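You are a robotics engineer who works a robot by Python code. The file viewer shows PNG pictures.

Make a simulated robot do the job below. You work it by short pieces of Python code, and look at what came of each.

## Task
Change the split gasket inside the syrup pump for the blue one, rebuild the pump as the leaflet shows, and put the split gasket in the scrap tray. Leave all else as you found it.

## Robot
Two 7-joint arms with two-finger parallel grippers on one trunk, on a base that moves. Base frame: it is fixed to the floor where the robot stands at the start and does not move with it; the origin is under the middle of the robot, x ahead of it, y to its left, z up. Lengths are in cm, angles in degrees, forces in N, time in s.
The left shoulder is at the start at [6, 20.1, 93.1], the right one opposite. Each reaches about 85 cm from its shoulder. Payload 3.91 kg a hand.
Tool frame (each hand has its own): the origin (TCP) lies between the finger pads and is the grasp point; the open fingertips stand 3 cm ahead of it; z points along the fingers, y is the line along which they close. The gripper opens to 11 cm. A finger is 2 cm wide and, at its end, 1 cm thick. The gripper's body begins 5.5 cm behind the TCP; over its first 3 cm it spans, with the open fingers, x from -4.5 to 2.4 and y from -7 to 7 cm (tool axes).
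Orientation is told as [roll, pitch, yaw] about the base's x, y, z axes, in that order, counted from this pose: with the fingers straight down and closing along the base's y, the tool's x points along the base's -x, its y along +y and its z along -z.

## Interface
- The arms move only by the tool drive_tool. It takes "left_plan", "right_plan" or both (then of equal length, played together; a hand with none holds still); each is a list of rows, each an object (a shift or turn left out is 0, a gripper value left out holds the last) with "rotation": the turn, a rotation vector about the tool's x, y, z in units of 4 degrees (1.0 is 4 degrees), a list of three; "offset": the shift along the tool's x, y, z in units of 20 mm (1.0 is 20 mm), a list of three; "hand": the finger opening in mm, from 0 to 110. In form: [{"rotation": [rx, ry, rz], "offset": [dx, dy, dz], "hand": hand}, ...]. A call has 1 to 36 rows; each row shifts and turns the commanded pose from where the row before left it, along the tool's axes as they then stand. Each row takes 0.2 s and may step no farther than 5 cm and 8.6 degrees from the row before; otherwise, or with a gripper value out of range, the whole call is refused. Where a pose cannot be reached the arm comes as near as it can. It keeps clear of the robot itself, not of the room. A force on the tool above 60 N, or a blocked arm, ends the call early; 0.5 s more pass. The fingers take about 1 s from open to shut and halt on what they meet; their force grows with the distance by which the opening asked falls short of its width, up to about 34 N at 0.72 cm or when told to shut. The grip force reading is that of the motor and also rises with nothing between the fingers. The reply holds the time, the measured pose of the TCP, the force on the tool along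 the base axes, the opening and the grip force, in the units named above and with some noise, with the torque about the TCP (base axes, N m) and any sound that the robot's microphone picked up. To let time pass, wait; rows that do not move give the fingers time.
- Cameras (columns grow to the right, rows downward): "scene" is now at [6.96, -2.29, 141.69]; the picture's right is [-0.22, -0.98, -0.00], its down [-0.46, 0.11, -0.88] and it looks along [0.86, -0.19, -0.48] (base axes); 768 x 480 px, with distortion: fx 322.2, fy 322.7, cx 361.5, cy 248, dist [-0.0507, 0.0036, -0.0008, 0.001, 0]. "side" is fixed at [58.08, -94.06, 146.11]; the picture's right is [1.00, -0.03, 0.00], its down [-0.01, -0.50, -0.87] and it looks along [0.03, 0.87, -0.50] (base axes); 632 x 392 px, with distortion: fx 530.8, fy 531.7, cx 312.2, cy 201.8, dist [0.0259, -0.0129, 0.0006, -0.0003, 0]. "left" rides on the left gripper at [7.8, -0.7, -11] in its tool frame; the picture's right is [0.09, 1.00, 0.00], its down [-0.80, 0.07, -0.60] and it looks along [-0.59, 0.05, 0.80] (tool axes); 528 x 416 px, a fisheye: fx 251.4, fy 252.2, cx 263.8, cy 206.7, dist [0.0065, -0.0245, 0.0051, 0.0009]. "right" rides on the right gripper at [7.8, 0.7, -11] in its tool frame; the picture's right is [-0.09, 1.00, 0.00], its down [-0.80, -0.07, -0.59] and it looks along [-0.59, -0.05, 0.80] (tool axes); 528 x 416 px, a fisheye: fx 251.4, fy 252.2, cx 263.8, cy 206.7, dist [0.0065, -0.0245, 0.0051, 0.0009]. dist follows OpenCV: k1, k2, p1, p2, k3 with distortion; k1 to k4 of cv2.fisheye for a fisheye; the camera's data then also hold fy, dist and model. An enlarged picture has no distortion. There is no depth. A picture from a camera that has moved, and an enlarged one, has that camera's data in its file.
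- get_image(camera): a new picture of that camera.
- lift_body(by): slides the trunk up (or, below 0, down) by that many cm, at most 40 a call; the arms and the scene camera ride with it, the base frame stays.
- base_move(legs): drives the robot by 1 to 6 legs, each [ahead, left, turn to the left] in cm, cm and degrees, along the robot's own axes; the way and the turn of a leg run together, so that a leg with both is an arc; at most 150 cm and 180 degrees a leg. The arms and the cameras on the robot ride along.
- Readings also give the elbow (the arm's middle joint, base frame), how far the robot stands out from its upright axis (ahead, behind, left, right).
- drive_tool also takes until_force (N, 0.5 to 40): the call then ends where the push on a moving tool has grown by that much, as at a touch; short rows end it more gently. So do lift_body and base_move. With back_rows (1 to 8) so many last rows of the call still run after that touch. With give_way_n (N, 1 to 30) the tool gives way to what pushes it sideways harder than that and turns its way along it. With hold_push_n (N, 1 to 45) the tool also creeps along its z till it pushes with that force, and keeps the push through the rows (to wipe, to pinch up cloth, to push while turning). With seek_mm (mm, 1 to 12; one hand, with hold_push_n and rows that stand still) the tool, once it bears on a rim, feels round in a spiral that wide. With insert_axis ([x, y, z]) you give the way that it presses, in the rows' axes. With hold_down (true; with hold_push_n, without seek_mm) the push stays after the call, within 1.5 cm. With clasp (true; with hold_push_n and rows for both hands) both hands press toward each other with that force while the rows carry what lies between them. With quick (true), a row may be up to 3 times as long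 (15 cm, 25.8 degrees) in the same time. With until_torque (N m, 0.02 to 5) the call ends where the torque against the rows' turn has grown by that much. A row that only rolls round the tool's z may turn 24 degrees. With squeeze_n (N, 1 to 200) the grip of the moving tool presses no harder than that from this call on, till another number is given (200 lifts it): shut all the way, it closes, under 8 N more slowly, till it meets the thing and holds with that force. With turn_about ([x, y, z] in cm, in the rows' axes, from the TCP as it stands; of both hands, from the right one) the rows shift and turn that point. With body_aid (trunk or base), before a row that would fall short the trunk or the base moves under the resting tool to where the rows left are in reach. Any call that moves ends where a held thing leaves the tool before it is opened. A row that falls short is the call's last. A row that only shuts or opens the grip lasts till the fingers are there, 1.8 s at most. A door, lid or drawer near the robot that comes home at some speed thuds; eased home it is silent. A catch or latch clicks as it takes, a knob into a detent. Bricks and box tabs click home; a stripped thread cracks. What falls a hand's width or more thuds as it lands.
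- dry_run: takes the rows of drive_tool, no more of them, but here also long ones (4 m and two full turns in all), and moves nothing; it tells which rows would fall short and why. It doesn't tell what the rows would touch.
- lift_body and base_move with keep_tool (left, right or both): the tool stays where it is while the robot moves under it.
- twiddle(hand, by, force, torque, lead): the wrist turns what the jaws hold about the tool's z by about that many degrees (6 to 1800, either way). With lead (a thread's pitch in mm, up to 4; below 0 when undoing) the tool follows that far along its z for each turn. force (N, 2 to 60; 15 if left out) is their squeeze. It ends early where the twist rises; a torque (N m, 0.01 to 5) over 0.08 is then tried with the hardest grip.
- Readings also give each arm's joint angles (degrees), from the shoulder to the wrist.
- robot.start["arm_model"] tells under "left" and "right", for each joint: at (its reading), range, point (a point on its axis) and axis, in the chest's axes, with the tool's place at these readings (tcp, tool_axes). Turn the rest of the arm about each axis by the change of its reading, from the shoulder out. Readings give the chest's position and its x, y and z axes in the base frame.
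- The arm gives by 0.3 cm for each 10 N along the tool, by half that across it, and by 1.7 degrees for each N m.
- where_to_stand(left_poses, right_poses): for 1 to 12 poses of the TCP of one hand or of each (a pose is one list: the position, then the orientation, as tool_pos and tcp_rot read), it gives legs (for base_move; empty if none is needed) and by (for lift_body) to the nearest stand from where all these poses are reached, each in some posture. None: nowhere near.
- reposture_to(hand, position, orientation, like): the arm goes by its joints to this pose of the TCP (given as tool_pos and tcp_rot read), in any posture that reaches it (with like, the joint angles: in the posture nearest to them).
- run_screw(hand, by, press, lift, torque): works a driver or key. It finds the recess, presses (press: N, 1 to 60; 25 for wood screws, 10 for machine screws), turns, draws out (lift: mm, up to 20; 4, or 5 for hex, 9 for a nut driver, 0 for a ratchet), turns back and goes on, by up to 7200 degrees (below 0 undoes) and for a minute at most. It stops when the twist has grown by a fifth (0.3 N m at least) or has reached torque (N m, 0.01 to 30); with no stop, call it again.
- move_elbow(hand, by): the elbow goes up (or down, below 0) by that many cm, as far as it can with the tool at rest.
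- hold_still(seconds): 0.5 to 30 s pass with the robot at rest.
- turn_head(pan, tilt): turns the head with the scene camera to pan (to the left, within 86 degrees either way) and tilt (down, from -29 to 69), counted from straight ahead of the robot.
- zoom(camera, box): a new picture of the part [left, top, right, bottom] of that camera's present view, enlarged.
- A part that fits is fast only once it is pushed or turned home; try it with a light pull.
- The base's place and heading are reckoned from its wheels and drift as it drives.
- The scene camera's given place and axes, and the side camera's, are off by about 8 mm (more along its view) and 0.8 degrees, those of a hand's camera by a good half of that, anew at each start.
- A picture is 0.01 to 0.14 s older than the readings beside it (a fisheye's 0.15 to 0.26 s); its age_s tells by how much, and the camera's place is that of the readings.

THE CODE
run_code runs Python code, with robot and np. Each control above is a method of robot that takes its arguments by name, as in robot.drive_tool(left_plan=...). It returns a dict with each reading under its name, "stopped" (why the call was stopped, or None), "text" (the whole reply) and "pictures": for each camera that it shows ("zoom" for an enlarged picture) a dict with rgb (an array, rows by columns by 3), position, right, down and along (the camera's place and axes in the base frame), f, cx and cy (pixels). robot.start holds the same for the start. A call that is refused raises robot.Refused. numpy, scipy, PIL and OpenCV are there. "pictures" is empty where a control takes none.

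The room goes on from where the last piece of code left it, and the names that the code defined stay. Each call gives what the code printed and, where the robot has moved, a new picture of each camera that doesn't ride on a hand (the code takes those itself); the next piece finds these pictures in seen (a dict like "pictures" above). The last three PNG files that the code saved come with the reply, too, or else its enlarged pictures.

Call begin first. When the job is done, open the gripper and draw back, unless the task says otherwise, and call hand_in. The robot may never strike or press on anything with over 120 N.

Request:
begin()

```text
The code runs in /workdir/runs/start0.
time_s: 0.0
left_tool_pos: [37.52, 4.72, 117.77]
left_tcp_rot: [0.0, 0.1, -0.1]
left_force: [-0.3, -0.2, -1.1]
left_wrist_torque: [0.0, -0.03, -0.01]
left_width: 11.0
left_finger_force: 0.0
left_joint angles: [-46.3, 22.0, -4.2, 57.2, -14.4, 113.8, 37.9]
left_elbow: [14.86, 22.53, 125.66]
right_tool_pos: [36.05, -26.33, 115.87]
right_tcp_rot: [-0.1, 0.0, -0.2]
right_force: [0.4, -0.1, -0.3]
right_wrist_torque: [0.02, -0.02, 0.01]
right_width: 11.01
right_finger_force: 0.0
right_joint angles: [2.6, 2.4, 20.8, 71.0, -21.5, 111.7, 11.2]
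right_elbow: [7.21, -31.91, 124.59]
trunk travel left (down, up): [-37.5, 21.5]
robot x, y, heading: [0.08, 0.04, 0.1]
stands out: [42.7, 28.7, 30.2, 38.8]
chest position: [0.17, -0.04, 93.09]
chest axes: [[1.0, 0.0, -0.0013], [0.0, 1.0, 0.0005], [0.0013, -0.0005, 1.0]]
head pan, tilt: [-12.7, 28.4]
at 0 s; pictures: scene, side
```

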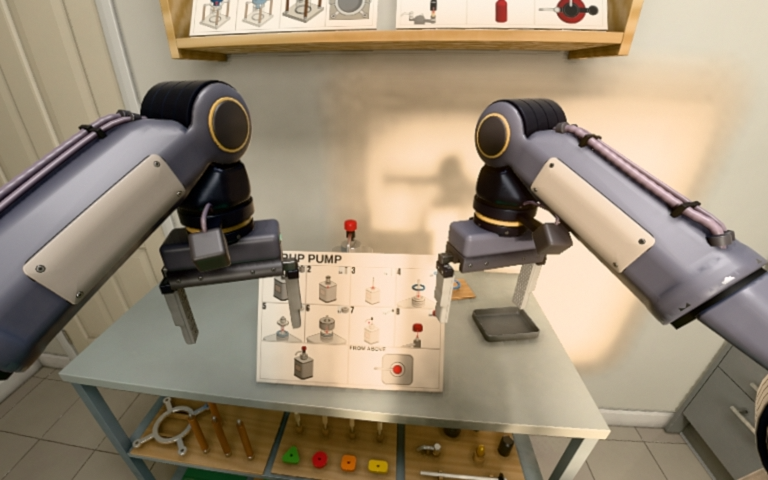

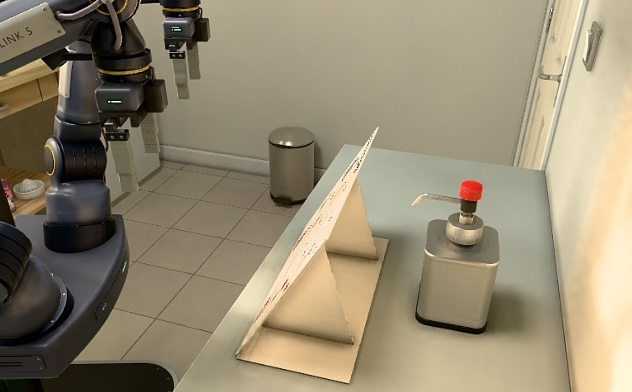

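```python
import json
print(robot.start.keys())
print(robot.start['arm_model'])
from PIL import Image
r=robot.zoom(camera='scene',box=[250,245,450,395])
print(r['text'])
z=r['pictures']['zoom']
print({k:v for k,v in z.items() if k!='rgb'}, z['rgb'].shape)
Image.fromarray(z['rgb']).save('z1.png')
r=robot.zoom(camera='side',box=[380,160,540,350])
Image.fromarray(r['pictures']['zoom']['rgb']).save('z2.png')
```

```text
dict_keys(['stopped', 'text', 'time_s', 'left_tool_pos', 'left_tcp_rot', 'left_force', 'left_wrist_torque', 'left_width', 'left_finger_force', 'left_joint angles', 'left_elbow', 'right_tool_pos', 'right_tcp_rot', 'right_force', 'right_wrist_torque', 'right_width', 'right_finger_force', 'right_joint angles', 'right_elbow', 'trunk travel left (down, up)', 'robot x, y, heading', 'stands out', 'chest position', 'chest axes', 'head pan, tilt', 'pictures', 'arm_model'])
{'left': {'at': [-46.33, 22.04, -4.25, 57.22, -14.39, 113.84, 37.87], 'range': [[-129.0, 129.0], [-84.0, 118.0], [-147.0, 147.0], [2.0, 152.0], [-164.0, 164.0], [-115.0, 115.0], [-172.0, 172.0]], 'point': [[5.9, 14.66, -15.1], [5.88, 20.19, 0.02], [8.5, 20.83, 9.8], [14.6, 22.33, 32.61], [21.8, 16.73, 36.65], [37.11, 4.82, 45.26], [37.12, 4.82, 38.26]], 'axis': [[-0.0012, 0.3434, 0.9392], [0.7236, 0.6485, -0.2362], [-0.2579, -0.0634, -0.9641], [0.6742, 0.7029, -0.2266], [-0.7215, 0.5613, -0.4055], [0.6138, 0.7894, 0.0006], [-0.0015, 0.0005, 1.0]], 'slides': [False, False, False, False, False, False, False], 'tcp': [37.14, 4.81, 24.76], 'tool_axes': [[-1.0, 0.0, -0.0015], [0.0, 1.0, -0.0005], [0.0015, -0.0005, -1.0]]}, 'right': {'at': [2.59, 2.41, 20.82, 71.0, -21.52, 111.7, 11.21], 'range': [[-129.0, 129.0], [-84.0, 118.0], [-147.0, 147.0], [2.0, 152.0], [-164.0, 164.0], [-115.0, 115.0], [-172.0, 172.0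]], 'point': [[5.9, -14.58, -15.08], [5.88, -20.09, 0.04], [6.3, -23.58, 9.55], [7.26, -31.71, 31.75], [16.35, -29.93, 35.47], [35.67, -26.14, 43.39], [35.69, -26.14, 36.39]], 'axis': [[0.0012, 0.3424, -0.9396], [0.0448, 0.9386, 0.3421], [0.0408, -0.3439, 0.9381], [-0.313, 0.8873, 0.3388], [0.9105, 0.1787, 0.373], [-0.192, 0.9814, -0.0016], [0.0038, -0.0009, -1.0]], 'slides': [False, False, False, False, False, False, False], 'tcp': [35.74, -26.16, 22.89], 'tool_axes': [[-1.0, 0.0025, -0.0038], [0.0025, 1.0, -0.0009], [0.0038, -0.0009, -1.0]]}}
3.15 times; it has an f, cx and cy of its own
{'position': array([  6.96,  -2.29, 141.69]), 'right': array([-2.204e-01, -9.754e-01, -2.000e-04]), 'down': array([-0.4648,  0.1052, -0.8792]), 'along': array([ 0.8576, -0.1936, -0.4765]), 'f': 1013.6, 'cx': 421.7, 'cy': 9.4, 'age_s': 0.021} (480, 768, 3)
at 0 s; pictures: z1.png, z2.png
```

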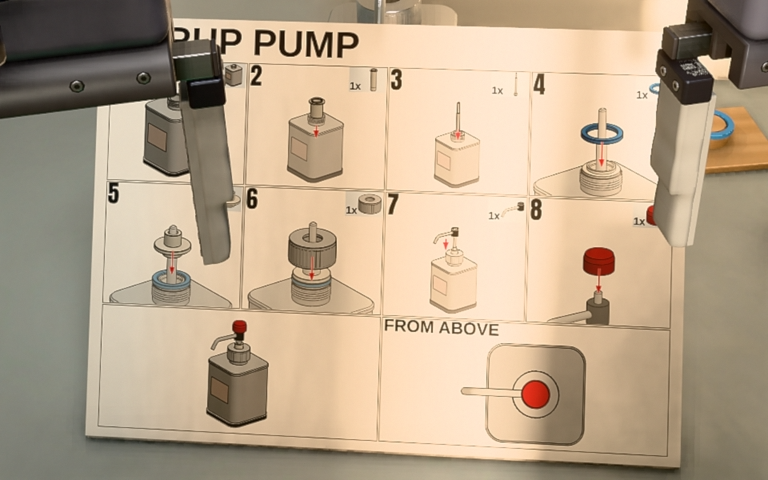

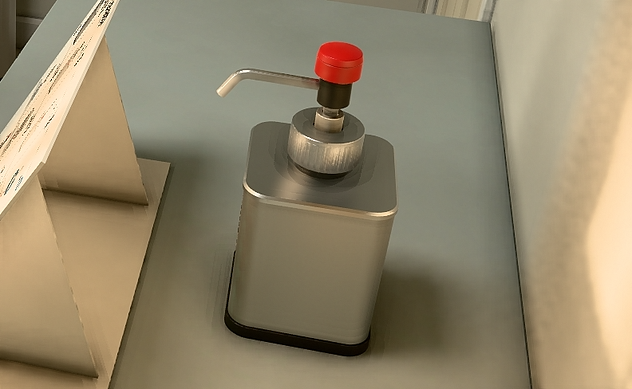

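```python
def zoomsave(cam,box,name):
    r=robot.zoom(camera=cam,box=box); z=r['pictures']['zoom']
    Image.fromarray(z['rgb']).save(name); return z
zoomsave('scene',[300,260,390,310],'z1.png')
zoomsave('scene',[360,260,450,350],'z2.png')
zoomsave('scene',[258,298,358,350],'z3.png')
```

```text
at 0 s; pictures: z1.png, z2.png, z3.png
```

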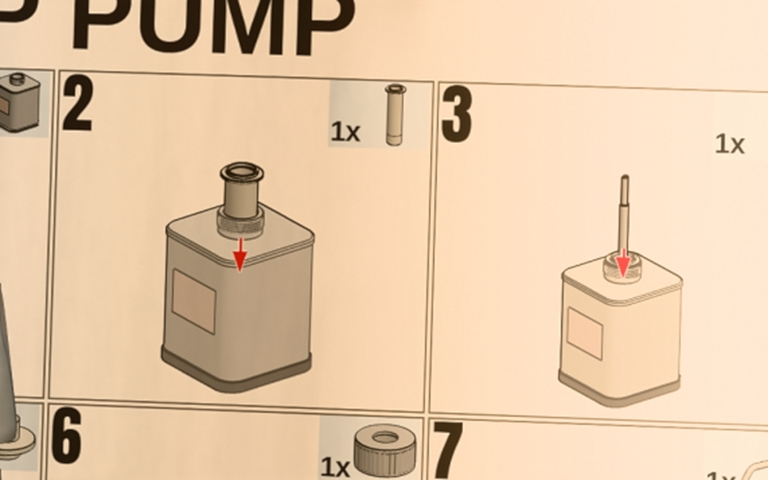

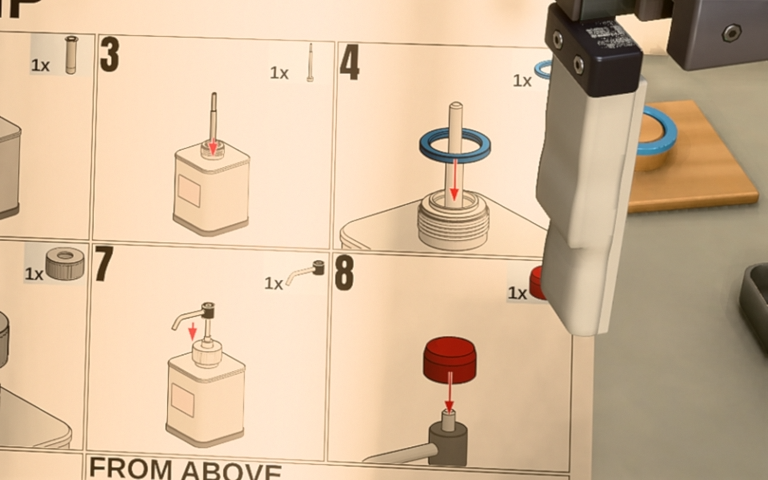

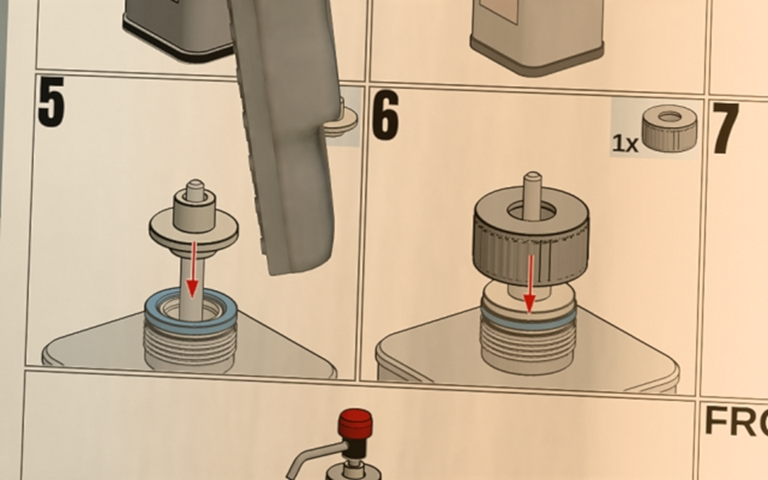

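```python
zoomsave('scene',[280,338,430,392],'z1.png')
def img(cam,name=None):
    r=robot.get_image(camera=cam); p=r['pictures'][cam]
    if name: Image.fromarray(p['rgb']).save(name)
    return p
p=img('left','l.png'); print({k:v for k,v in p.items() if k!='rgb'})
p=img('right','r.png'); print({k:v for k,v in p.items() if k!='rgb'})
print({k:v for k,v in robot.start['pictures']['scene'].items() if k!='rgb'})
print({k:v for k,v in robot.start['pictures']['side'].items() if k!='rgb'})
```

```text
{'position': array([ 29.65,   3.93, 128.73]), 'right': array([-0.0894,  0.996 ,  0.0016]), 'down': array([0.801 , 0.071 , 0.5944]), 'along': array([ 0.5919,  0.0544, -0.8041]), 'f': 251.4, 'cx': 263.8, 'cy': 206.7, 'fy': 252.2, 'dist': array([ 0.0065, -0.0245,  0.0051,  0.0009]), 'model': 'fisheye', 'age_s': 0.177}
{'position': array([ 28.19, -25.51, 126.87]), 'right': array([ 0.0899,  0.996 , -0.0012]), 'down': array([ 0.7994, -0.0714,  0.5966]), 'along': array([ 0.5941, -0.0545, -0.8026]), 'f': 251.4, 'cx': 263.8, 'cy': 206.7, 'fy': 252.2, 'dist': array([ 0.0065, -0.0245,  0.0051,  0.0009]), 'model': 'fisheye', 'age_s': 0.253}
{'position': array([  6.96,  -2.29, 141.69]), 'right': array([-2.204e-01, -9.754e-01, -2.000e-04]), 'down': array([-0.4648,  0.1052, -0.8792]), 'along': array([ 0.8576, -0.1936, -0.4765]), 'f': 322.2, 'cx': 361.5, 'cy': 248.0, 'fy': 322.7, 'dist': array([-0.0507,  0.0036, -0.0008,  0.001 ,  0.    ]), 'model': 'radial', 'age_s': 0.021}
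{'position': array([ 58.08, -94.06, 146.11]), 'right': array([ 0.9996, -0.0293,  0.    ]), 'down': array([-0.0147, -0.4998, -0.866 ]), 'along': array([ 0.0254,  0.8656, -0.5   ]), 'f': 530.8, 'cx': 312.2, 'cy': 201.8, 'fy': 531.7, 'dist': array([ 0.0259, -0.0129,  0.0006, -0.0003,  0.    ]), 'model': 'radial', 'age_s': 0.097}
at 0 s; pictures: z1.png, l.png, r.png
```

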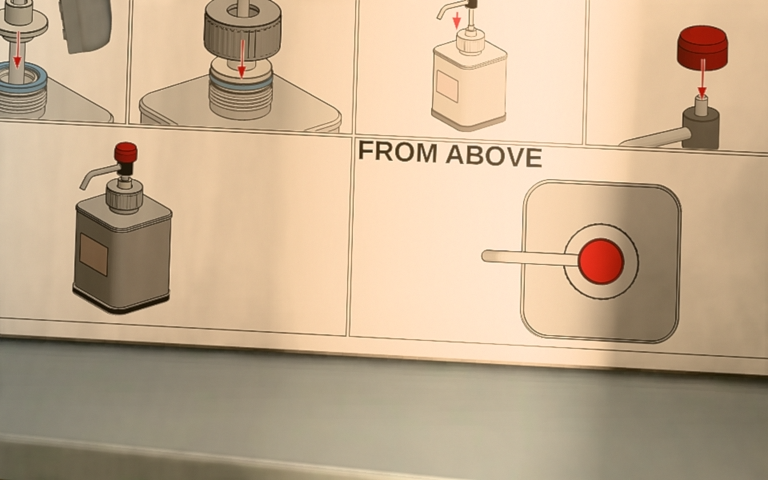

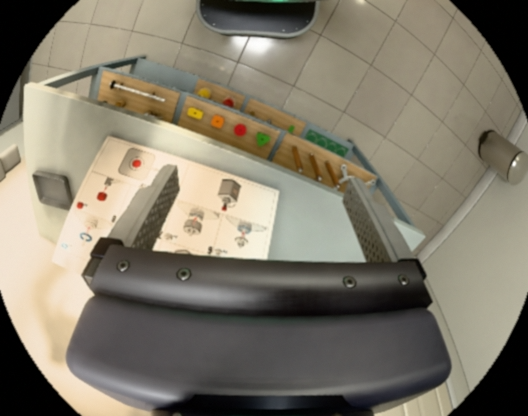

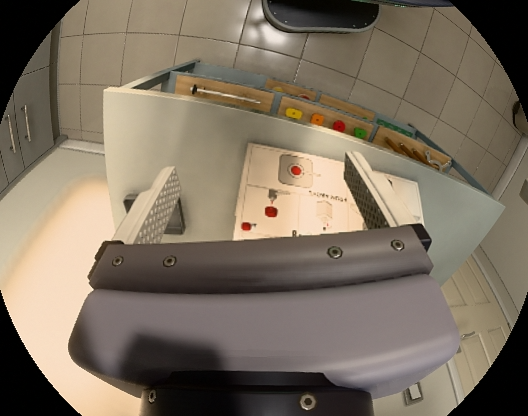

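```python
import cv2
from scipy.spatial.transform import Rotation as Rot
def ray(p,u,v):
    f=p['f']; fy=p.get('fy',f) or f
    K=np.array([[f,0,p['cx']],[0,fy,p['cy']],[0,0,1.]])
    pt=np.array([[[u,v]]],float)
    m=p.get('model')
    if m=='fisheye':
        xd=(u-p['cx'])/f; yd=(v-p['cy'])/fy; td=np.hypot(xd,yd); k=p['dist']; t=td
        for i in range(20):
            g=t*(1+k[0]*t**2+k[1]*t**4+k[2]*t**6+k[3]*t**8)-td
            dg=1+3*k[0]*t**2+5*k[1]*t**4+7*k[2]*t**6+9*k[3]*t**8
            t-=g/dg
        s=np.sin(t)/max(td,1e-9)
        c=np.array([xd*s,yd*s,np.cos(t)])
    elif m=='radial':
        x,y=cv2.undistortPoints(pt,K,np.array(p['dist'],float))[0,0]; c=np.array([x,y,1.])
    else:
        c=np.array([(u-p['cx'])/f,(v-p['cy'])/fy,1.])
    d=c[0]*np.array(p['right'])+c[1]*np.array(p['down'])+c[2]*np.array(p['along'])
    return np.array(p['position'],float), d/np.linalg.norm(d)
def proj(p,X):
    X=np.array(X,float)-p['position']
    c=np.array([X@p['right'],X@p['down'],X@p['along']])
    f=p['f']; fy=p.get('fy',f) or f; m=p.get('model')
    if m=='fisheye':
        r=np.hypot(c[0],c[1]); t=np.arctan2(r,c[2]); k=p['dist']
        td=t*(1+k[0]*t**2+k[1]*t**4+k[2]*t**6+k[3]*t**8)
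        return np.array([p['cx']+f*td*c[0]/r,p['cy']+fy*td*c[1]/r])
    x,y=c[0]/c[2],c[1]/c[2]
    if m=='radial':
        k1,k2,p1,p2,k3=p['dist']; r2=x*x+y*y; s=1+k1*r2+k2*r2*r2+k3*r2**3
        x,y=x*s+2*p1*x*y+p2*(r2+2*x*x), y*s+p1*(r2+2*y*y)+2*p2*x*y
    return np.array([p['cx']+f*x,p['cy']+fy*y])
def tri(*rays):
    A=np.zeros((3,3)); b=np.zeros(3)
    for o,d in rays:
        M=np.eye(3)-np.outer(d,d); A+=M; b+=M@o
    X=np.linalg.solve(A,b)
    return X,[round(float(np.linalg.norm(np.cross(X-o,d))),2) for o,d in rays]
def onz(p,u,v,z):
    o,d=ray(p,u,v); return o+d*(z-o[2])/d[2]
np.set_printoptions(precision=2,suppress=True)
S0=robot.start['pictures']['scene']; D0=robot.start['pictures']['side']
print('knob top',tri(ray(S0,350.5,222),ray(D0,471.5,185)))
print('leaflet bottom right',tri(ray(S0,442,392),ray(D0,236,357)))
print('table far left corner',tri(ray(S0,60,374),ray(D0,345,145)))
for z in (70,75,80):
  print(z,[onz(S0,u,v,z) for u,v in [(60,374),(609,431),(505,324),(460,290),(257,382),(442,392)]])
  print(z,[onz(D0,u,v,z) for u,v in [(345,145),(545,170),(175,390),(568,390),(236,357),(350,383),(389,239),(418,325),(484,333)]])
```

```text
knob top (array([ 86.83, -17.44, 105.19]), [0.58, 0.58])
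leaflet bottom right (array([ 47.88, -30.1 ,  80.24]), [0.63, 0.63])
table far left corner (array([73.02, 58.96, 78.42]), [0.31, 0.31])
70 [array([82.28, 67.49, 70.  ]), array([ 35.87, -67.92,  70.  ]), array([ 74.56, -65.8 ,  70.  ]), array([ 95.29, -60.39,  70.  ]), array([69.06, 12.3 , 70.  ]), array([ 55.45, -34.49,  70.  ])]
70 [array([74.65, 77.24, 70.  ]), array([136.67,  55.78,  70.  ]), array([ 35.69, -28.14,  70.  ]), array([105.26, -30.06,  70.  ]), array([ 45.74, -20.74,  70.  ]), array([ 66.84, -27.56,  70.  ]), array([81.02, 18.15, 70.  ]), array([ 82.08, -13.15,  70.  ]), array([ 94.82, -15.75,  70.  ])]
75 [array([77.03, 62.63, 75.  ]), array([ 33.86, -63.34,  75.  ]), array([ 69.85, -61.37,  75.  ]), array([ 89.13, -56.33,  75.  ]), array([64.73, 11.28, 75.  ]), array([ 52.07, -32.24,  75.  ])]
75 [array([73.56, 65.99, 75.  ]), array([131.5 ,  45.94,  75.  ]), array([ 37.16, -32.47,  75.  ]), array([102.16, -34.26,  75.  ]), array([ 46.55, -25.56,  75.  ]), array([ 66.26, -31.93,  75.  ]), array([79.51, 10.78, 75.  ]), array([ 80.5 , -18.47,  75.  ]), array([ 92.41, -20.89,  75.  ])]
80 [array([71.78, 57.76, 80.  ]), array([ 31.84, -58.76,  80.  ]), array([ 65.13, -56.94,  80.  ]), array([ 82.97, -52.28,  80.  ]), array([60.4 , 10.26, 80.  ]), array([ 48.69, -30.  ,  80.  ])]
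80 [array([72.47, 54.74, 80.  ]), array([126.34,  36.09,  80.  ]), array([ 38.63, -36.8 ,  80.  ]), array([ 99.06, -38.47,  80.  ]), array([ 47.36, -30.38,  80.  ]), array([ 65.69, -36.3 ,  80.  ]), array([78.  ,  3.41, 80.  ]), array([ 78.93, -23.78,  80.  ]), array([ 89.99, -26.04,  80.  ])]
at 0 s; pictures: none, as the robot has not moved
```

```python
pl=img('left'); pr=img('right')
print('base front', tri(ray(pl,257,37),ray(pr,320,33)))
for z in (3,10,20,30): print(z,onz(pl,257,37,z),onz(pl,200,10,z),onz(pl,316,10,z),onz(pr,320,33,z))
r=robot.lift_body(by=20); print(r['text'])
r=robot.turn_head(pan=-19,tilt=40); print(r['text'])
```

```text
base front (array([24.1 ,  0.57,  4.77]), [1.17, 1.17])
3 [25.21  0.56  3.  ] [ 11.73 -27.31   3.  ] [ 7.61 26.42  3.  ] [22.86  0.91  3.  ]
10 [25.45  0.74 10.  ] [ 12.73 -25.57  10.  ] [ 8.83 25.17 10.  ] [23.16 -0.58 10.  ]
20 [25.81  1.01 20.  ] [ 14.16 -23.09  20.  ] [10.59 23.38 20.  ] [23.59 -2.71 20.  ]
30 [26.16  1.28 30.  ] [ 15.58 -20.6   30.  ] [12.34 21.59 30.  ] [24.02 -4.85 30.  ]
time_s: 3.0
left_tool_pos: [37.44, 4.67, 137.66]
left_tcp_rot: [0.1, 0.2, -0.1]
left_force: [-0.7, -0.4, -0.3]
left_wrist_torque: [0.02, 0.01, -0.02]
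left_width: 11.0
left_finger_force: 0.2
left_joint angles: [-46.4, 22.2, -4.5, 57.0, -14.3, 114.0, 37.7]
left_elbow: [14.85, 22.0, 145.71]
right_tool_pos: [36.23, -26.3, 135.79]
right_tcp_rot: [-0.1, 0.1, -0.3]
right_force: [0.2, -0.7, 0.3]
right_wrist_torque: [-0.04, -0.01, -0.02]
right_width: 11.01
right_finger_force: 0.0
right_joint angles: [4.1, 2.6, 22.5, 70.8, -21.6, 111.8, 11.3]
right_elbow: [7.57, -31.75, 144.54]
trunk travel left (down, up): [-57.5, 1.5]
robot x, y, heading: [0.08, 0.04, 0.1]
stands out: [42.9, 28.7, 30.1, 38.9]
chest position: [0.06, -0.04, 112.99]
chest axes: [[1.0, 0.0, -0.0014], [0.0, 1.0, 0.0006], [0.0014, -0.0006, 1.0]]
head pan, tilt: [-12.7, 28.4]
time_s: 4.1
left_tool_pos: [37.49, 4.74, 137.72]
left_tcp_rot: [0.1, 0.1, -0.1]
left_force: [0.4, 0.8, 1.2]
left_wrist_torque: [0.01, -0.01, -0.02]
left_width: 11.0
left_finger_force: 0.0
left_joint angles: [-46.4, 22.1, -4.5, 57.0, -14.3, 114.0, 37.8]
left_elbow: [14.85, 22.0, 145.71]
right_tool_pos: [36.07, -26.25, 135.68]
right_tcp_rot: [-0.1, 0.1, -0.2]
right_force: [-0.1, -0.1, 0.0]
right_wrist_torque: [-0.02, -0.02, 0.01]
right_width: 11.01
right_finger_force: 0.1
right_joint angles: [4.1, 2.5, 22.4, 70.9, -21.6, 111.9, 11.3]
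right_elbow: [7.32, -31.81, 144.62]
trunk travel left (down, up): [-57.5, 1.5]
robot x, y, heading: [0.08, 0.04, 0.1]
stands out: [42.8, 28.7, 30.1, 38.9]
chest position: [0.04, -0.04, 112.99]
chest axes: [[1.0, 0.0, -0.0013], [0.0, 1.0, 0.0005], [0.0013, -0.0005, 1.0]]
head pan, tilt: [-19.0, 40.1]
at 4 s; pictures: scene, side
```

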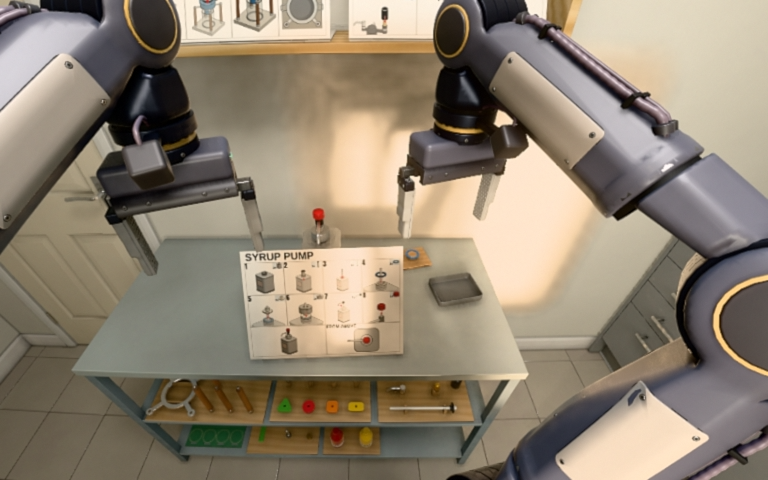

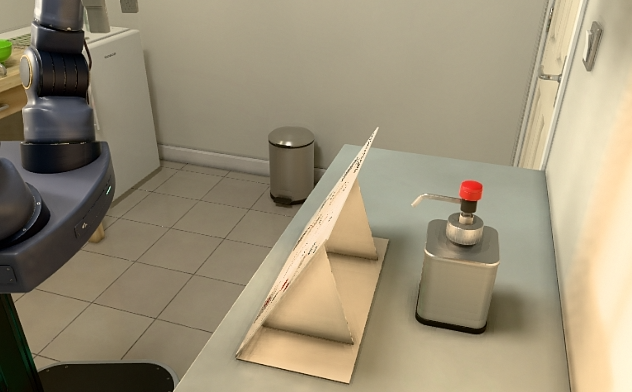

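```python
S1=seen['scene']; D1=seen['side']
zoomsave('scene',[235,240,410,362],'z1.png')
zoomsave('scene',[395,235,495,310],'z2.png')
zoomsave('scene',[285,200,365,255],'z3.png')
print('leaf TL',tri(ray(S1,240,251),ray(D1,378,127)))
print('leaf TR',tri(ray(S1,403,246),ray(D1,326,241)))
print('leaf BR',tri(ray(S1,403,353),ray(D1,236,357)))
print('knob',tri(ray(S1,319,211),ray(D1,471.5,185)))
print('table FL',tri(ray(S1,72,371),ray(D1,345,145)))
print('table BL',tri(ray(S1,165,238),ray(D1,545,170)))
for u,v in [(72,371),(528,373),(472,238),(165,238),(455,291),(412,256)]: print(onz(S1,u,v,79))
```

```text
leaf TL (array([ 74.54,   5.97, 105.9 ]), [0.42, 0.42])
leaf TR (array([ 62.24, -34.29, 106.02]), [0.74, 0.74])
leaf BR (array([ 47.91, -30.17,  80.27]), [0.64, 0.64])
knob (array([ 86.8 , -17.64, 105.15]), [0.47, 0.47])
table FL (array([73.04, 59.44, 78.07]), [0.18, 0.18])
table BL (array([128.65,  40.11,  78.41]), [0.48, 0.48])
[72.5  58.87 79.  ]
[ 32.26 -59.63  79.  ]
[ 87.57 -78.57  79.  ]
[128.61  40.1   79.  ]
[ 64.83 -56.68  79.  ]
[ 85.63 -50.75  79.  ]
at 4 s; pictures: z1.png, z2.png, z3.png
```

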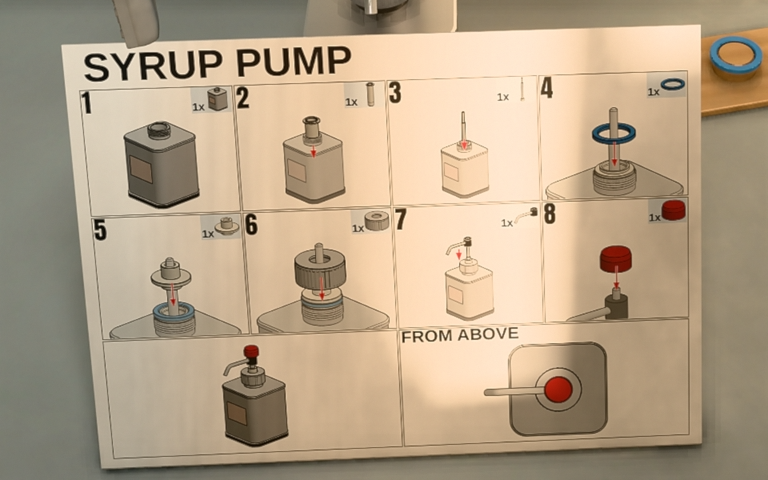

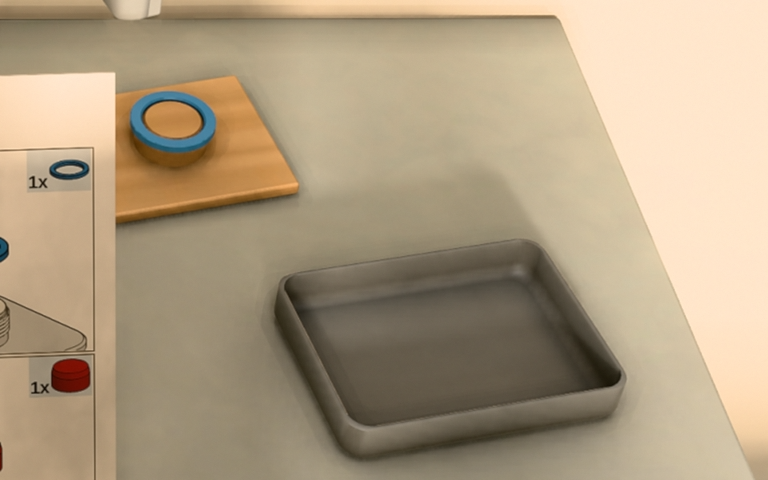

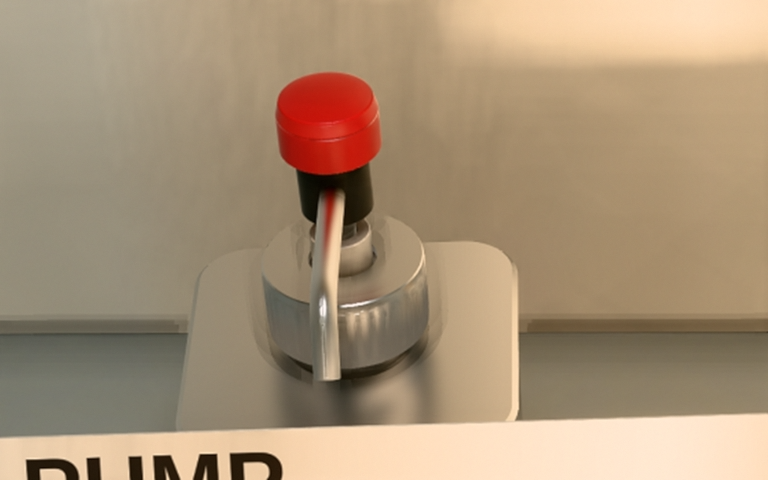

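```python
TH=-18.8
RT=Rot.from_euler('z',TH,degrees=True).as_matrix()
def T(X): return RT.T@np.array(X,float)     # base -> table
def B(X): return RT@np.array(X,float)       # table -> base
R0=np.diag([-1.,1,-1])
def rpy2R(a): return Rot.from_euler('xyz',a,degrees=True).as_matrix()@R0
def R2rpy(R): return Rot.from_matrix(R@R0).as_euler('xyz',degrees=True)
LAST={}
def upd(r):
    global LAST
    if 'left_tool_pos' in r: LAST=r
    return r
def show(r=None,hands=('left','right')):
    r=r or LAST
    for h in hands:
        print(h,'T',T(r[h+'_tool_pos']),'rpyT',R2rpy(RT.T@rpy2R(r[h+'_tcp_rot'])),'F',T(r[h+'_force']),'tq',T(r[h+'_wrist_torque']),'w',r[h+'_width'],'gf',r[h+'_finger_force'],'elb',T(r[h+'_elbow']),'q',r[h+'_joint angles'])
    if r.get('stopped'): print('STOPPED',r['stopped'])
r=upd(robot.base_move(legs=[[0,0,-18.9],[14,1,0]])); print(r['text']); show()
r=upd(robot.turn_head(pan=0,tilt=66))
pl=img('left','l.png'); pr=img('right','r.png')
```

```text
time_s: 7.1
left_tool_pos: [50.46, -11.48, 137.73]
left_tcp_rot: [0.1, 0.0, -19.1]
left_force: [-0.4, -0.3, 0.0]
left_wrist_torque: [0.02, 0.01, -0.01]
left_width: 11.0
left_finger_force: 0.0
left_joint angles: [-46.5, 22.1, -4.5, 56.9, -14.3, 114.1, 37.8]
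left_elbow: [35.09, 12.37, 145.65]
right_tool_pos: [38.91, -40.19, 135.78]
right_tcp_rot: [0.0, 0.1, -19.3]
right_force: [0.0, -0.3, -1.0]
right_wrist_torque: [0.0, 0.01, -0.03]
right_width: 11.01
right_finger_force: 0.1
right_joint angles: [4.1, 2.4, 22.5, 70.8, -21.6, 111.9, 11.3]
right_elbow: [10.42, -36.16, 144.61]
trunk travel left (down, up): [-57.4, 1.6]
robot x, y, heading: [13.54, -3.52, -19.1]
stands out: [42.7, 28.7, 30.1, 38.9]
chest position: [13.65, -3.71, 113.05]
chest axes: [[0.9446, -0.3282, -0.001], [0.3282, 0.9446, 0.0005], [0.0008, -0.0008, 1.0]]
head pan, tilt: [-19.0, 40.1]
left T [ 51.47   5.39 137.73] rpyT [ 0.1  0.  -0.3] F [-0.28 -0.41  0.  ] tq [ 0.02  0.02 -0.01] w 11.0 gf 0.0 elb [ 29.23  23.02 145.65] q [-46.5, 22.1, -4.5, 56.9, -14.3, 114.1, 37.8]
right T [ 49.79 -25.51 135.78] rpyT [ 0.   0.1 -0.5] F [ 0.1  -0.28 -1.  ] tq [-0.    0.01 -0.03] w 11.01 gf 0.1 elb [ 21.52 -30.87 144.61] q [4.1, 2.4, 22.5, 70.8, -21.6, 111.9, 11.3]
at 8 s; pictures: scene, side, l.png, r.png
```

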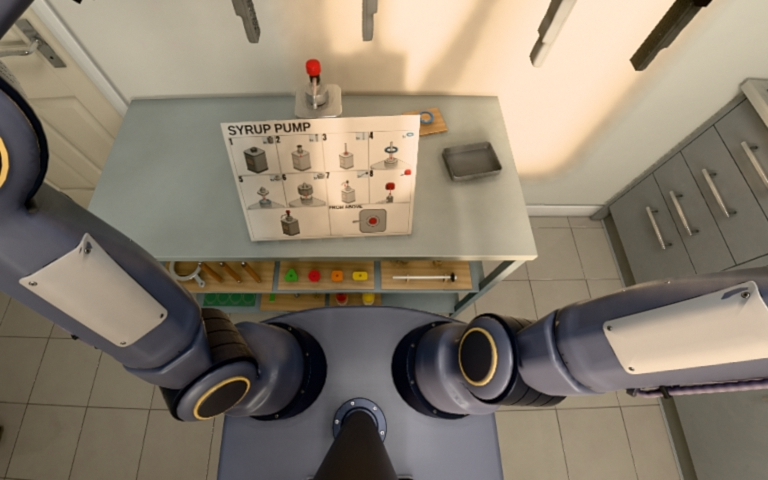

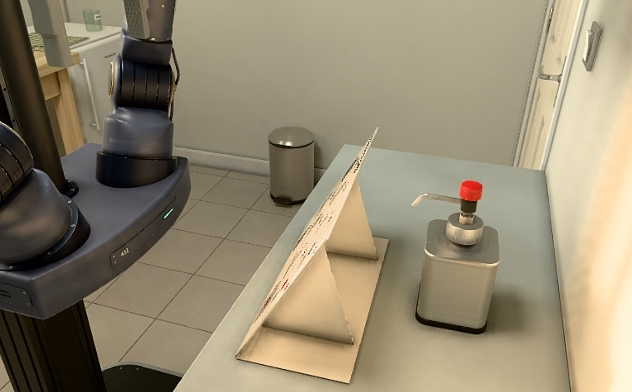

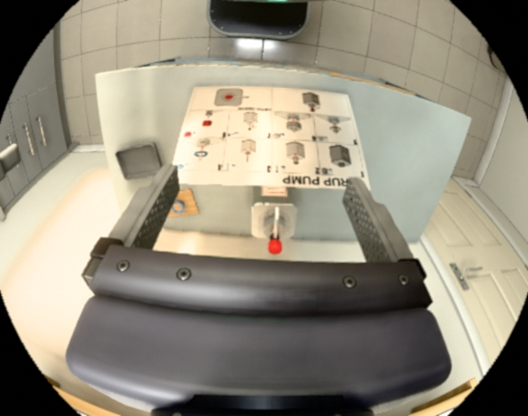

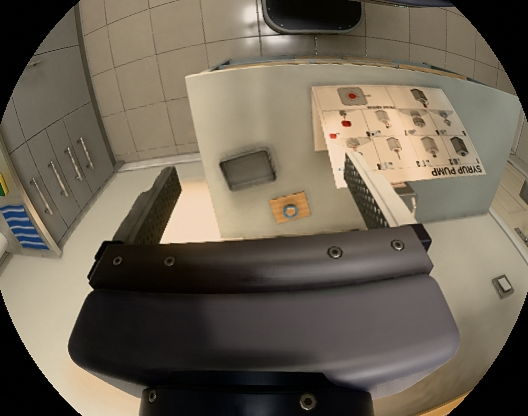

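```python
S2=seen['scene']
print('cam',T(pl['position']),T(pr['position']))
for z in (5,15,25): print(z,'base front',T(onz(pl,258,37,z)),T(onz(pr,312,33,z)))
print('table edge',T(onz(pl,258,66,78.5)),T(onz(pr,312,65,78.5)))
X,e=tri(ray(pr,290,210),ray(S2,427,118),ray(pl,179,208)); print('gasket',T(X),e)
X,e=tri(ray(pl,275,246),ray(S2,313,65),ray(D1,471.5,185)); print('knob',T(X),e)
X,e=tri(ray(pr,247,168),ray(S2,471,160),ray(pl,138,160)); print('tray',T(X),e)
X,e=tri(ray(S1,308,406),ray(S2,314,275)); print('red on shelf',T(X),e)
zl=zoomsave('left',[180,10,340,100],'z1.png')
zr=zoomsave('right',[180,0,380,100],'z2.png')
zs=zoomsave('scene',[380,240,560,330],'z3.png')
```

```text
cam [ 43.64   4.66 148.81] [ 42.01 -24.74 146.89]
5 base front [38.26  1.52  5.  ] [35.8   1.78  5.  ]
15 base front [38.63  1.74 15.  ] [36.23 -0.09 15.  ]
25 base front [39.01  1.96 25.  ] [36.67 -1.96 25.  ]
table edge [49.15  3.76 78.5 ] [ 47.88 -12.49  78.5 ]
gasket [ 95.29 -20.51  80.33] [1.67, 0.45, 1.25]
knob [ 87.73  11.53 104.72] [0.31, 0.39, 0.18]
tray [ 76.97 -32.04  81.95] [1.6, 1.26, 0.62]
red on shelf [55.51 17.47 46.9 ] [0.13, 0.13]
at 8 s; pictures: z1.png, z2.png, z3.png
```

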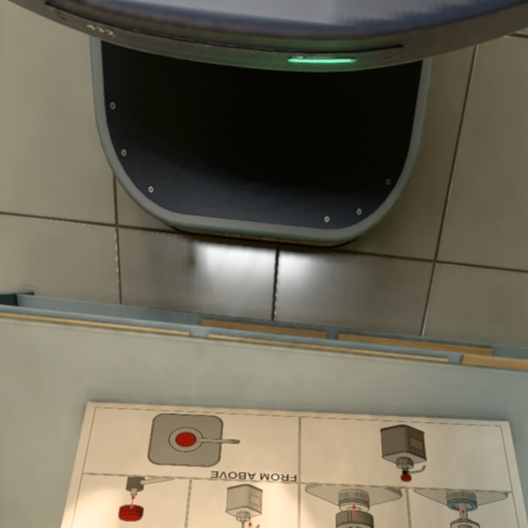

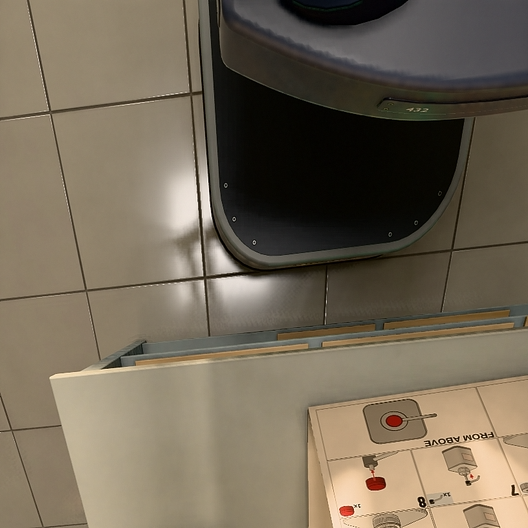

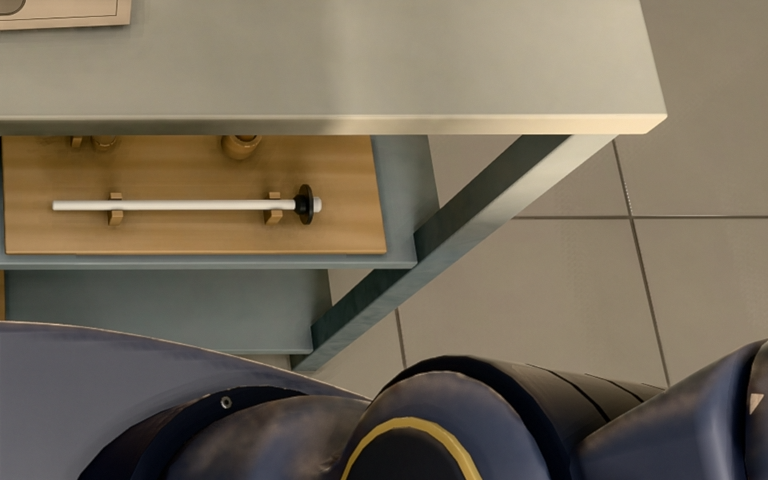

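```python
for z in (5,15,25):
    print(z,'L base',T(onz(zl,270,247,z)),'shelf',T(onz(zl,262,318,z)),' R base',T(onz(zr,330,264,z)),'shelf',T(onz(zr,335,320,z)), 'scene low shelf',T(onz(zs,290,353,z)))
print('plate', T(onz(S2,355,306,97)), T(onz(zl,320,68,92)))
print(T([13.54,-3.52,0]))
```

```text
5 L base [39.83  3.3   5.  ] shelf [50.81  2.57  5.  ]  R base [36.42  4.11  5.  ] shelf [47.54  5.94  5.  ] scene low shelf [ 50.78 -40.8    5.  ]
15 L base [40.09  3.39 15.  ] shelf [50.31  2.71 15.  ]  R base [36.81  2.08 15.  ] shelf [47.15  3.78 15.  ] scene low shelf [ 48.59 -38.05  15.  ]
25 L base [40.36  3.49 25.  ] shelf [49.81  2.86 25.  ]  R base [37.21  0.04 25.  ] shelf [46.76  1.62 25.  ] scene low shelf [ 46.39 -35.29  25.  ]
plate [31.96  1.94 97.  ] [32.86  6.63 92.  ]
[13.95  1.03  0.  ]
at 8 s; pictures: none, as the robot has not moved
```

```python
r=upd(robot.base_move(legs=[[7.5,-2,0.3]],until_force=10)); print(r['robot x, y, heading'],r['stopped']); show()
def pose(h,r=None):
    r=r or LAST
    return np.array(r[h+'_tool_pos'],float), rpy2R(r[h+'_tcp_rot'])
def RTt(yaw=0,tilt=0,roll=0):
    # table-frame yaw; tilt>0: fingers lean toward the yawed forward direction
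    return RT@Rot.from_euler('z',yaw,degrees=True).as_matrix()@Rot.from_euler('y',-tilt,degrees=True).as_matrix()@Rot.from_euler('x',roll,degrees=True).as_matrix()@R0
def rows_between(p0,Ra,p1,Rb,cm=2.5,deg=6,n=None,hand=None):
    rv=Rot.from_matrix(Ra.T@Rb).as_rotvec(degrees=True)
    if n is None: n=int(max(1,np.ceil(np.linalg.norm(p1-p0)/cm),np.ceil(np.linalg.norm(rv)/deg)))
    rows=[]; R=Ra.copy(); dp=(p1-p0)/n; dR=Rot.from_rotvec(rv/n,degrees=True).as_matrix()
    for i in range(n):
        row={'rotation':[float(x) for x in rv/n/4],'offset':[float(x) for x in (R.T@dp)/2]}
        if hand is not None: row['hand']=float(hand)
        rows.append(row); R=R@dR
    return rows
def plan(h,way,cm=2.5,deg=6,hand=None):
    p,R=pose(h); rows=[]
    for q,Q in way:
        q=p if q is None else B(q); Q=R if Q is None else Q
        rows+=rows_between(p,R,q,Q,cm,deg,hand=hand); p,R=q,Q
    return rows
def drive(h,rows,**kw):
    r=upd(robot.drive_tool(**{h+'_plan':rows},**kw))
    t=r['text']
    extra=[l for l in t.split('\n') if not any(l.startswith(s) for s in ('left_','right_','time_s','trunk','robot x','stands','chest','head'))]
    if extra: print('  >>',' | '.join(extra))
    return r
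def go(h,q,Q=None,cm=2.5,deg=6,hand=None,quiet=False,**kw):
    rows=plan(h,[(q,Q)],cm,deg,hand)
    while rows:
        r=drive(h,rows[:36],**kw); rows=rows[36:]
        if r['stopped']: break
    if not quiet: show(r,(h,))
    return r
def dry(h,way):
    r=robot.dry_run(**{h+'_plan':plan(h,way,cm=5,deg=8)}); print(r['text'])
dry('left',[([78,11.5,122],RTt(0)),([87.8,11.5,114],RTt(0)),([87.8,11.5,99],RTt(0))])
dry('right',[([80,-22,110],RTt(0,20)),([95,-20.5,85],RTt(0,20))])
```

```text
[18.91, -6.71, -19.0] stopped in leg 1: the robot was blocked (the scanner: something stands in the base's way); the commanded pose is now the measured one
left T [ 57.62   3.91 137.76] rpyT [ 0.1  0.1 -0.1] F [-0.03 -0.54  0.1 ] tq [-0.03 -0.01 -0.01] w 11.0 gf 0.0 elb [ 34.83  21.52 145.59] q [-46.5, 22.2, -4.5, 56.9, -14.3, 114.1, 37.8]
right T [ 56.   -27.31 135.86] rpyT [ 0.  -0.1 -0.3] F [-0.32 -0.    0.2 ] tq [0.01 0.03 0.02] w 11.01 gf 0.0 elb [ 27.26 -32.5  145.03] q [4.1, 2.5, 22.5, 70.8, -21.6, 111.9, 11.3]
STOPPED stopped in leg 1: the robot was blocked (the scanner: something stands in the base's way); the commanded pose is now the measured one
left hand would fall short: row 9 (row 9: joint 4 at its end (1 is at the shoulder); short by 1.0 cm and 0.0 degrees; another posture of the arm reaches the last pose; with body_aid the robot looks for a place from which the rows are in reach)
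every row is in reach
at 13 s; pictures: scene, side
```

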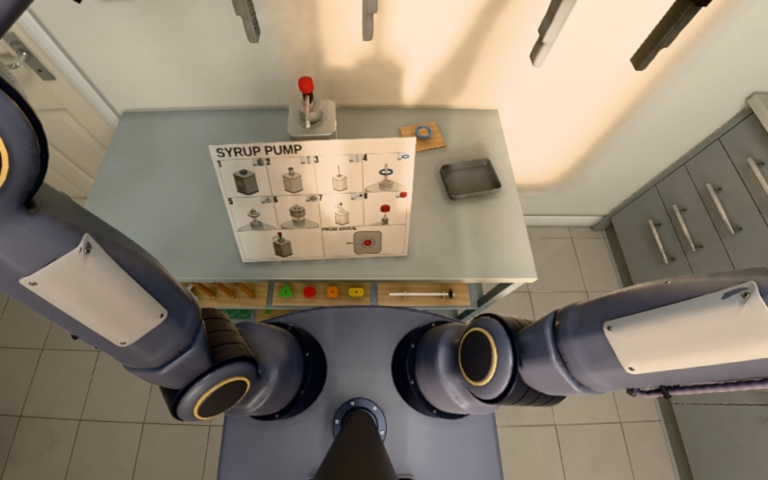

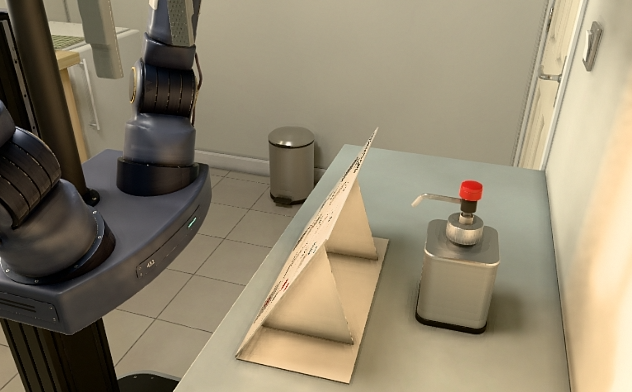

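```python
print(T([18.91,-6.71,0]))
zd=zoomsave('side',[405,172,510,255],'z1.png')
zs=zoomsave('scene',[275,70,355,145],'z2.png')
zd2=zoomsave('side',[400,205,520,345],'z3.png')
for z in (zd,zs,zd2): print({k:v for k,v in z.items() if k!='rgb'},z['rgb'].shape)
```

```text
[20.06 -0.26  0.  ]
{'position': array([ 58.08, -94.06, 146.11]), 'right': array([ 1.  , -0.03,  0.  ]), 'down': array([-0.01, -0.5 , -0.87]), 'along': array([ 0.03,  0.87, -0.5 ]), 'f': 2497.7, 'cx': -366.2, 'cy': 139.8, 'age_s': 0.097} (389, 632, 3)
{'position': array([ 22.13,  -8.41, 156.  ]), 'right': array([-0.32, -0.95, -0.  ]), 'down': array([-0.86,  0.3 , -0.41]), 'along': array([ 0.38, -0.13, -0.91]), 'f': 1987.6, 'cx': 676.3, 'cy': 1116.8, 'age_s': 0.021} (480, 768, 3)
{'position': array([ 58.08, -94.06, 146.11]), 'right': array([ 1.  , -0.03,  0.  ]), 'down': array([-0.01, -0.5 , -0.87]), 'along': array([ 0.03,  0.87, -0.5 ]), 'f': 1482.6, 'cx': -95.7, 'cy': -8.9, 'age_s': 0.097} (389, 632, 3)
at 13 s; pictures: z1.png, z2.png, z3.png
```

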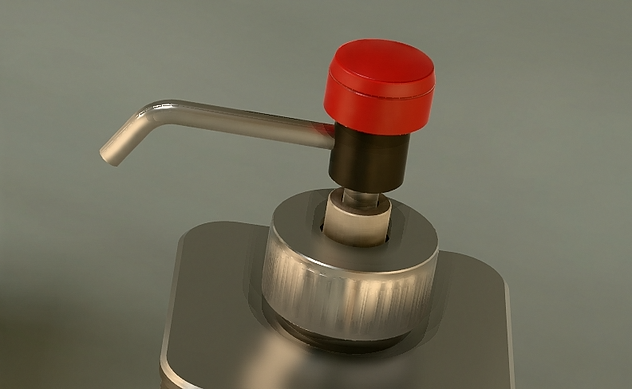

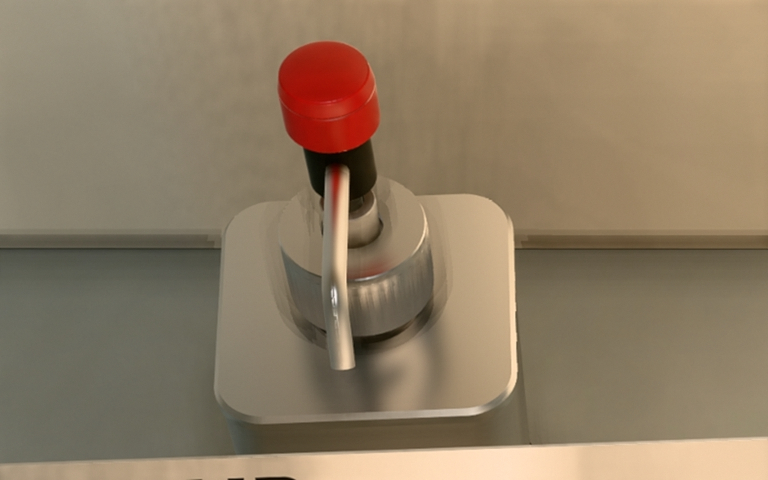

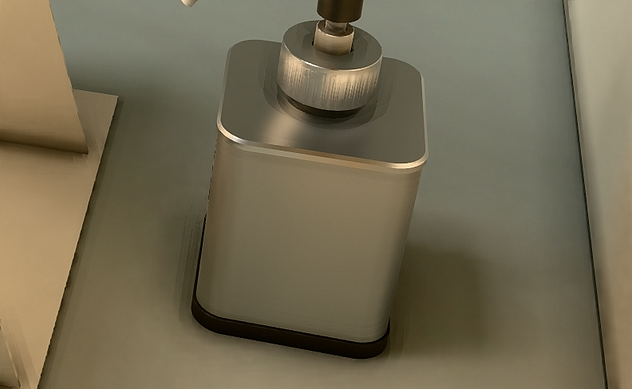

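```python
X,e=tri(ray(zd,385,60),ray(zs,324,71)); print('knob top',T(X),e)
X2,e=tri(ray(zd,110,160),ray(zs,342,366)); print('spout tip',T(X2),e)
def rad_from(p,u,v,axis):
    # distance of a silhouette ray from a vertical axis, and the height there
    o,d=ray(p,u,v); a=np.array(axis[:2])-o[:2]; dh=d[:2]/np.linalg.norm(d[:2])
    t=(a@dh)/np.linalg.norm(d[:2]); return round(float(dh[0]*a[1]-dh[1]*a[0]),2), round(float(o[2]+t*d[2]),2)
def z_near(p,u,v,axis,r,far=False):
    o,d=ray(p,u,v); a=o[:2]-np.array(axis[:2]); A=d[:2]@d[:2]; Bq=2*a@d[:2]; C=a@a-r*r
    s=np.sqrt(max(Bq*Bq-4*A*C,0)); t=(-Bq+(s if far else -s))/(2*A); return round(float(o[2]+t*d[2]),2)
ax=X
for n,pts in dict(knob=[(325,95),(431,110)],hub=[(329,165),(406,172)],rod=[(343,197),(378,200)],sleeve=[(326,215),(389,222)],collar=[(266,265),(436,278)]).items():
    print(n,[rad_from(zd,*q,ax) for q in pts])
print('knob line',z_near(zd,377,98,ax,1.8),'knob bottom',z_near(zd,372,134,ax,1.8),'hub bottom',z_near(zd,362,193,ax,1.3),'sleeve top',z_near(zd,356,215,ax,1.1),'sleeve at collar',z_near(zd,352,247,ax,1.1),'collar top',z_near(zd,345,273,ax,2.95),z_near(zd,365,188,ax,2.95,True),'collar bottom',z_near(zd,338,341,ax,2.95),'neck base',z_near(zd,336,353,ax,2.4))
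for q in [(220,390),(516,385),(370,421),(370,197)]: print(T(onz(zs,*q,93.3)))
for q in [(217,125),(427,165),(320,160),(270,41)]: print(T(onz(zd2,*q,93.3)))
for q in [(193,312),(388,345),(290,345)]: print(T(onz(zd2,*q,78.5)))
```

```text
knob top [ 87.92  11.78 104.8 ] [0.34, 0.34]
spout tip [78.92 11.3  99.47] [0.42, 0.42]
knob [(-2.01, 102.76), (1.65, 102.8)]
hub [(-1.49, 99.93), (1.19, 100.15)]
rod [(-0.82, 98.69), (0.4, 98.8)]
sleeve [(-1.31, 97.83), (0.91, 97.97)]
collar [(-3.16, 95.32), (2.88, 96.01)]
knob line 103.87 knob bottom 102.43 hub bottom 99.72 sleeve top 98.65 sleeve at collar 97.3 collar top 97.3 97.53 collar bottom 94.39 neck base 93.5
[84.25 17.83 93.3 ]
[84.48  5.65 93.3 ]
[82.58 11.55 93.3 ]
[95.17 12.3  93.3 ]
[81.64  6.99 93.3 ]
[94.01  6.52 93.3 ]
[87.92  5.16 93.3 ]
[83.87 17.91 93.3 ]
[81.66  6.54 78.5 ]
[94.1   7.13 78.5 ]
[88.05  5.26 78.5 ]
at 13 s; pictures: none, as the robot has not moved
```

```python
r=upd(robot.lift_body(by=1.4))
r=upd(robot.turn_head(pan=5,tilt=45))
go('left',[72,12,122],RTt(0),cm=3)
go('left',[84,11.7,111.5],RTt(0),cm=2)
print(LAST['chest position'])
pl=img('left','l.png')
```

```text
>> left joints allow a turn about the tool's z of: [210.0, -200.0] | stops so far: 1
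left T [ 71.69  12.12 121.78] rpyT [ 0.1  0.1 -0.3] F [ 0.51 -0.25 -0.6 ] tq [-0.    0.01  0.01] w 11.0 gf 0.2 elb [ 42.21  22.09 143.76] q [-25.5, 31.6, -9.3, 67.4, -14.3, 87.6, 18.7]
  >> left joints allow a turn about the tool's z of: [190.0, -170.0] | stops so far: 1
left T [ 84.14  11.69 111.71] rpyT [0.1 0.2 0.4] F [ 0.41 -0.6   0.1 ] tq [-0.03  0.03  0.04] w 11.0 gf 0.0 elb [ 53.54  18.33 133.87] q [-16.0, 57.4, -9.0, 39.7, -12.2, 87.3, 12.4]
[18.95, -7.17, 114.16]
at 20 s; pictures: scene, side, l.png
```

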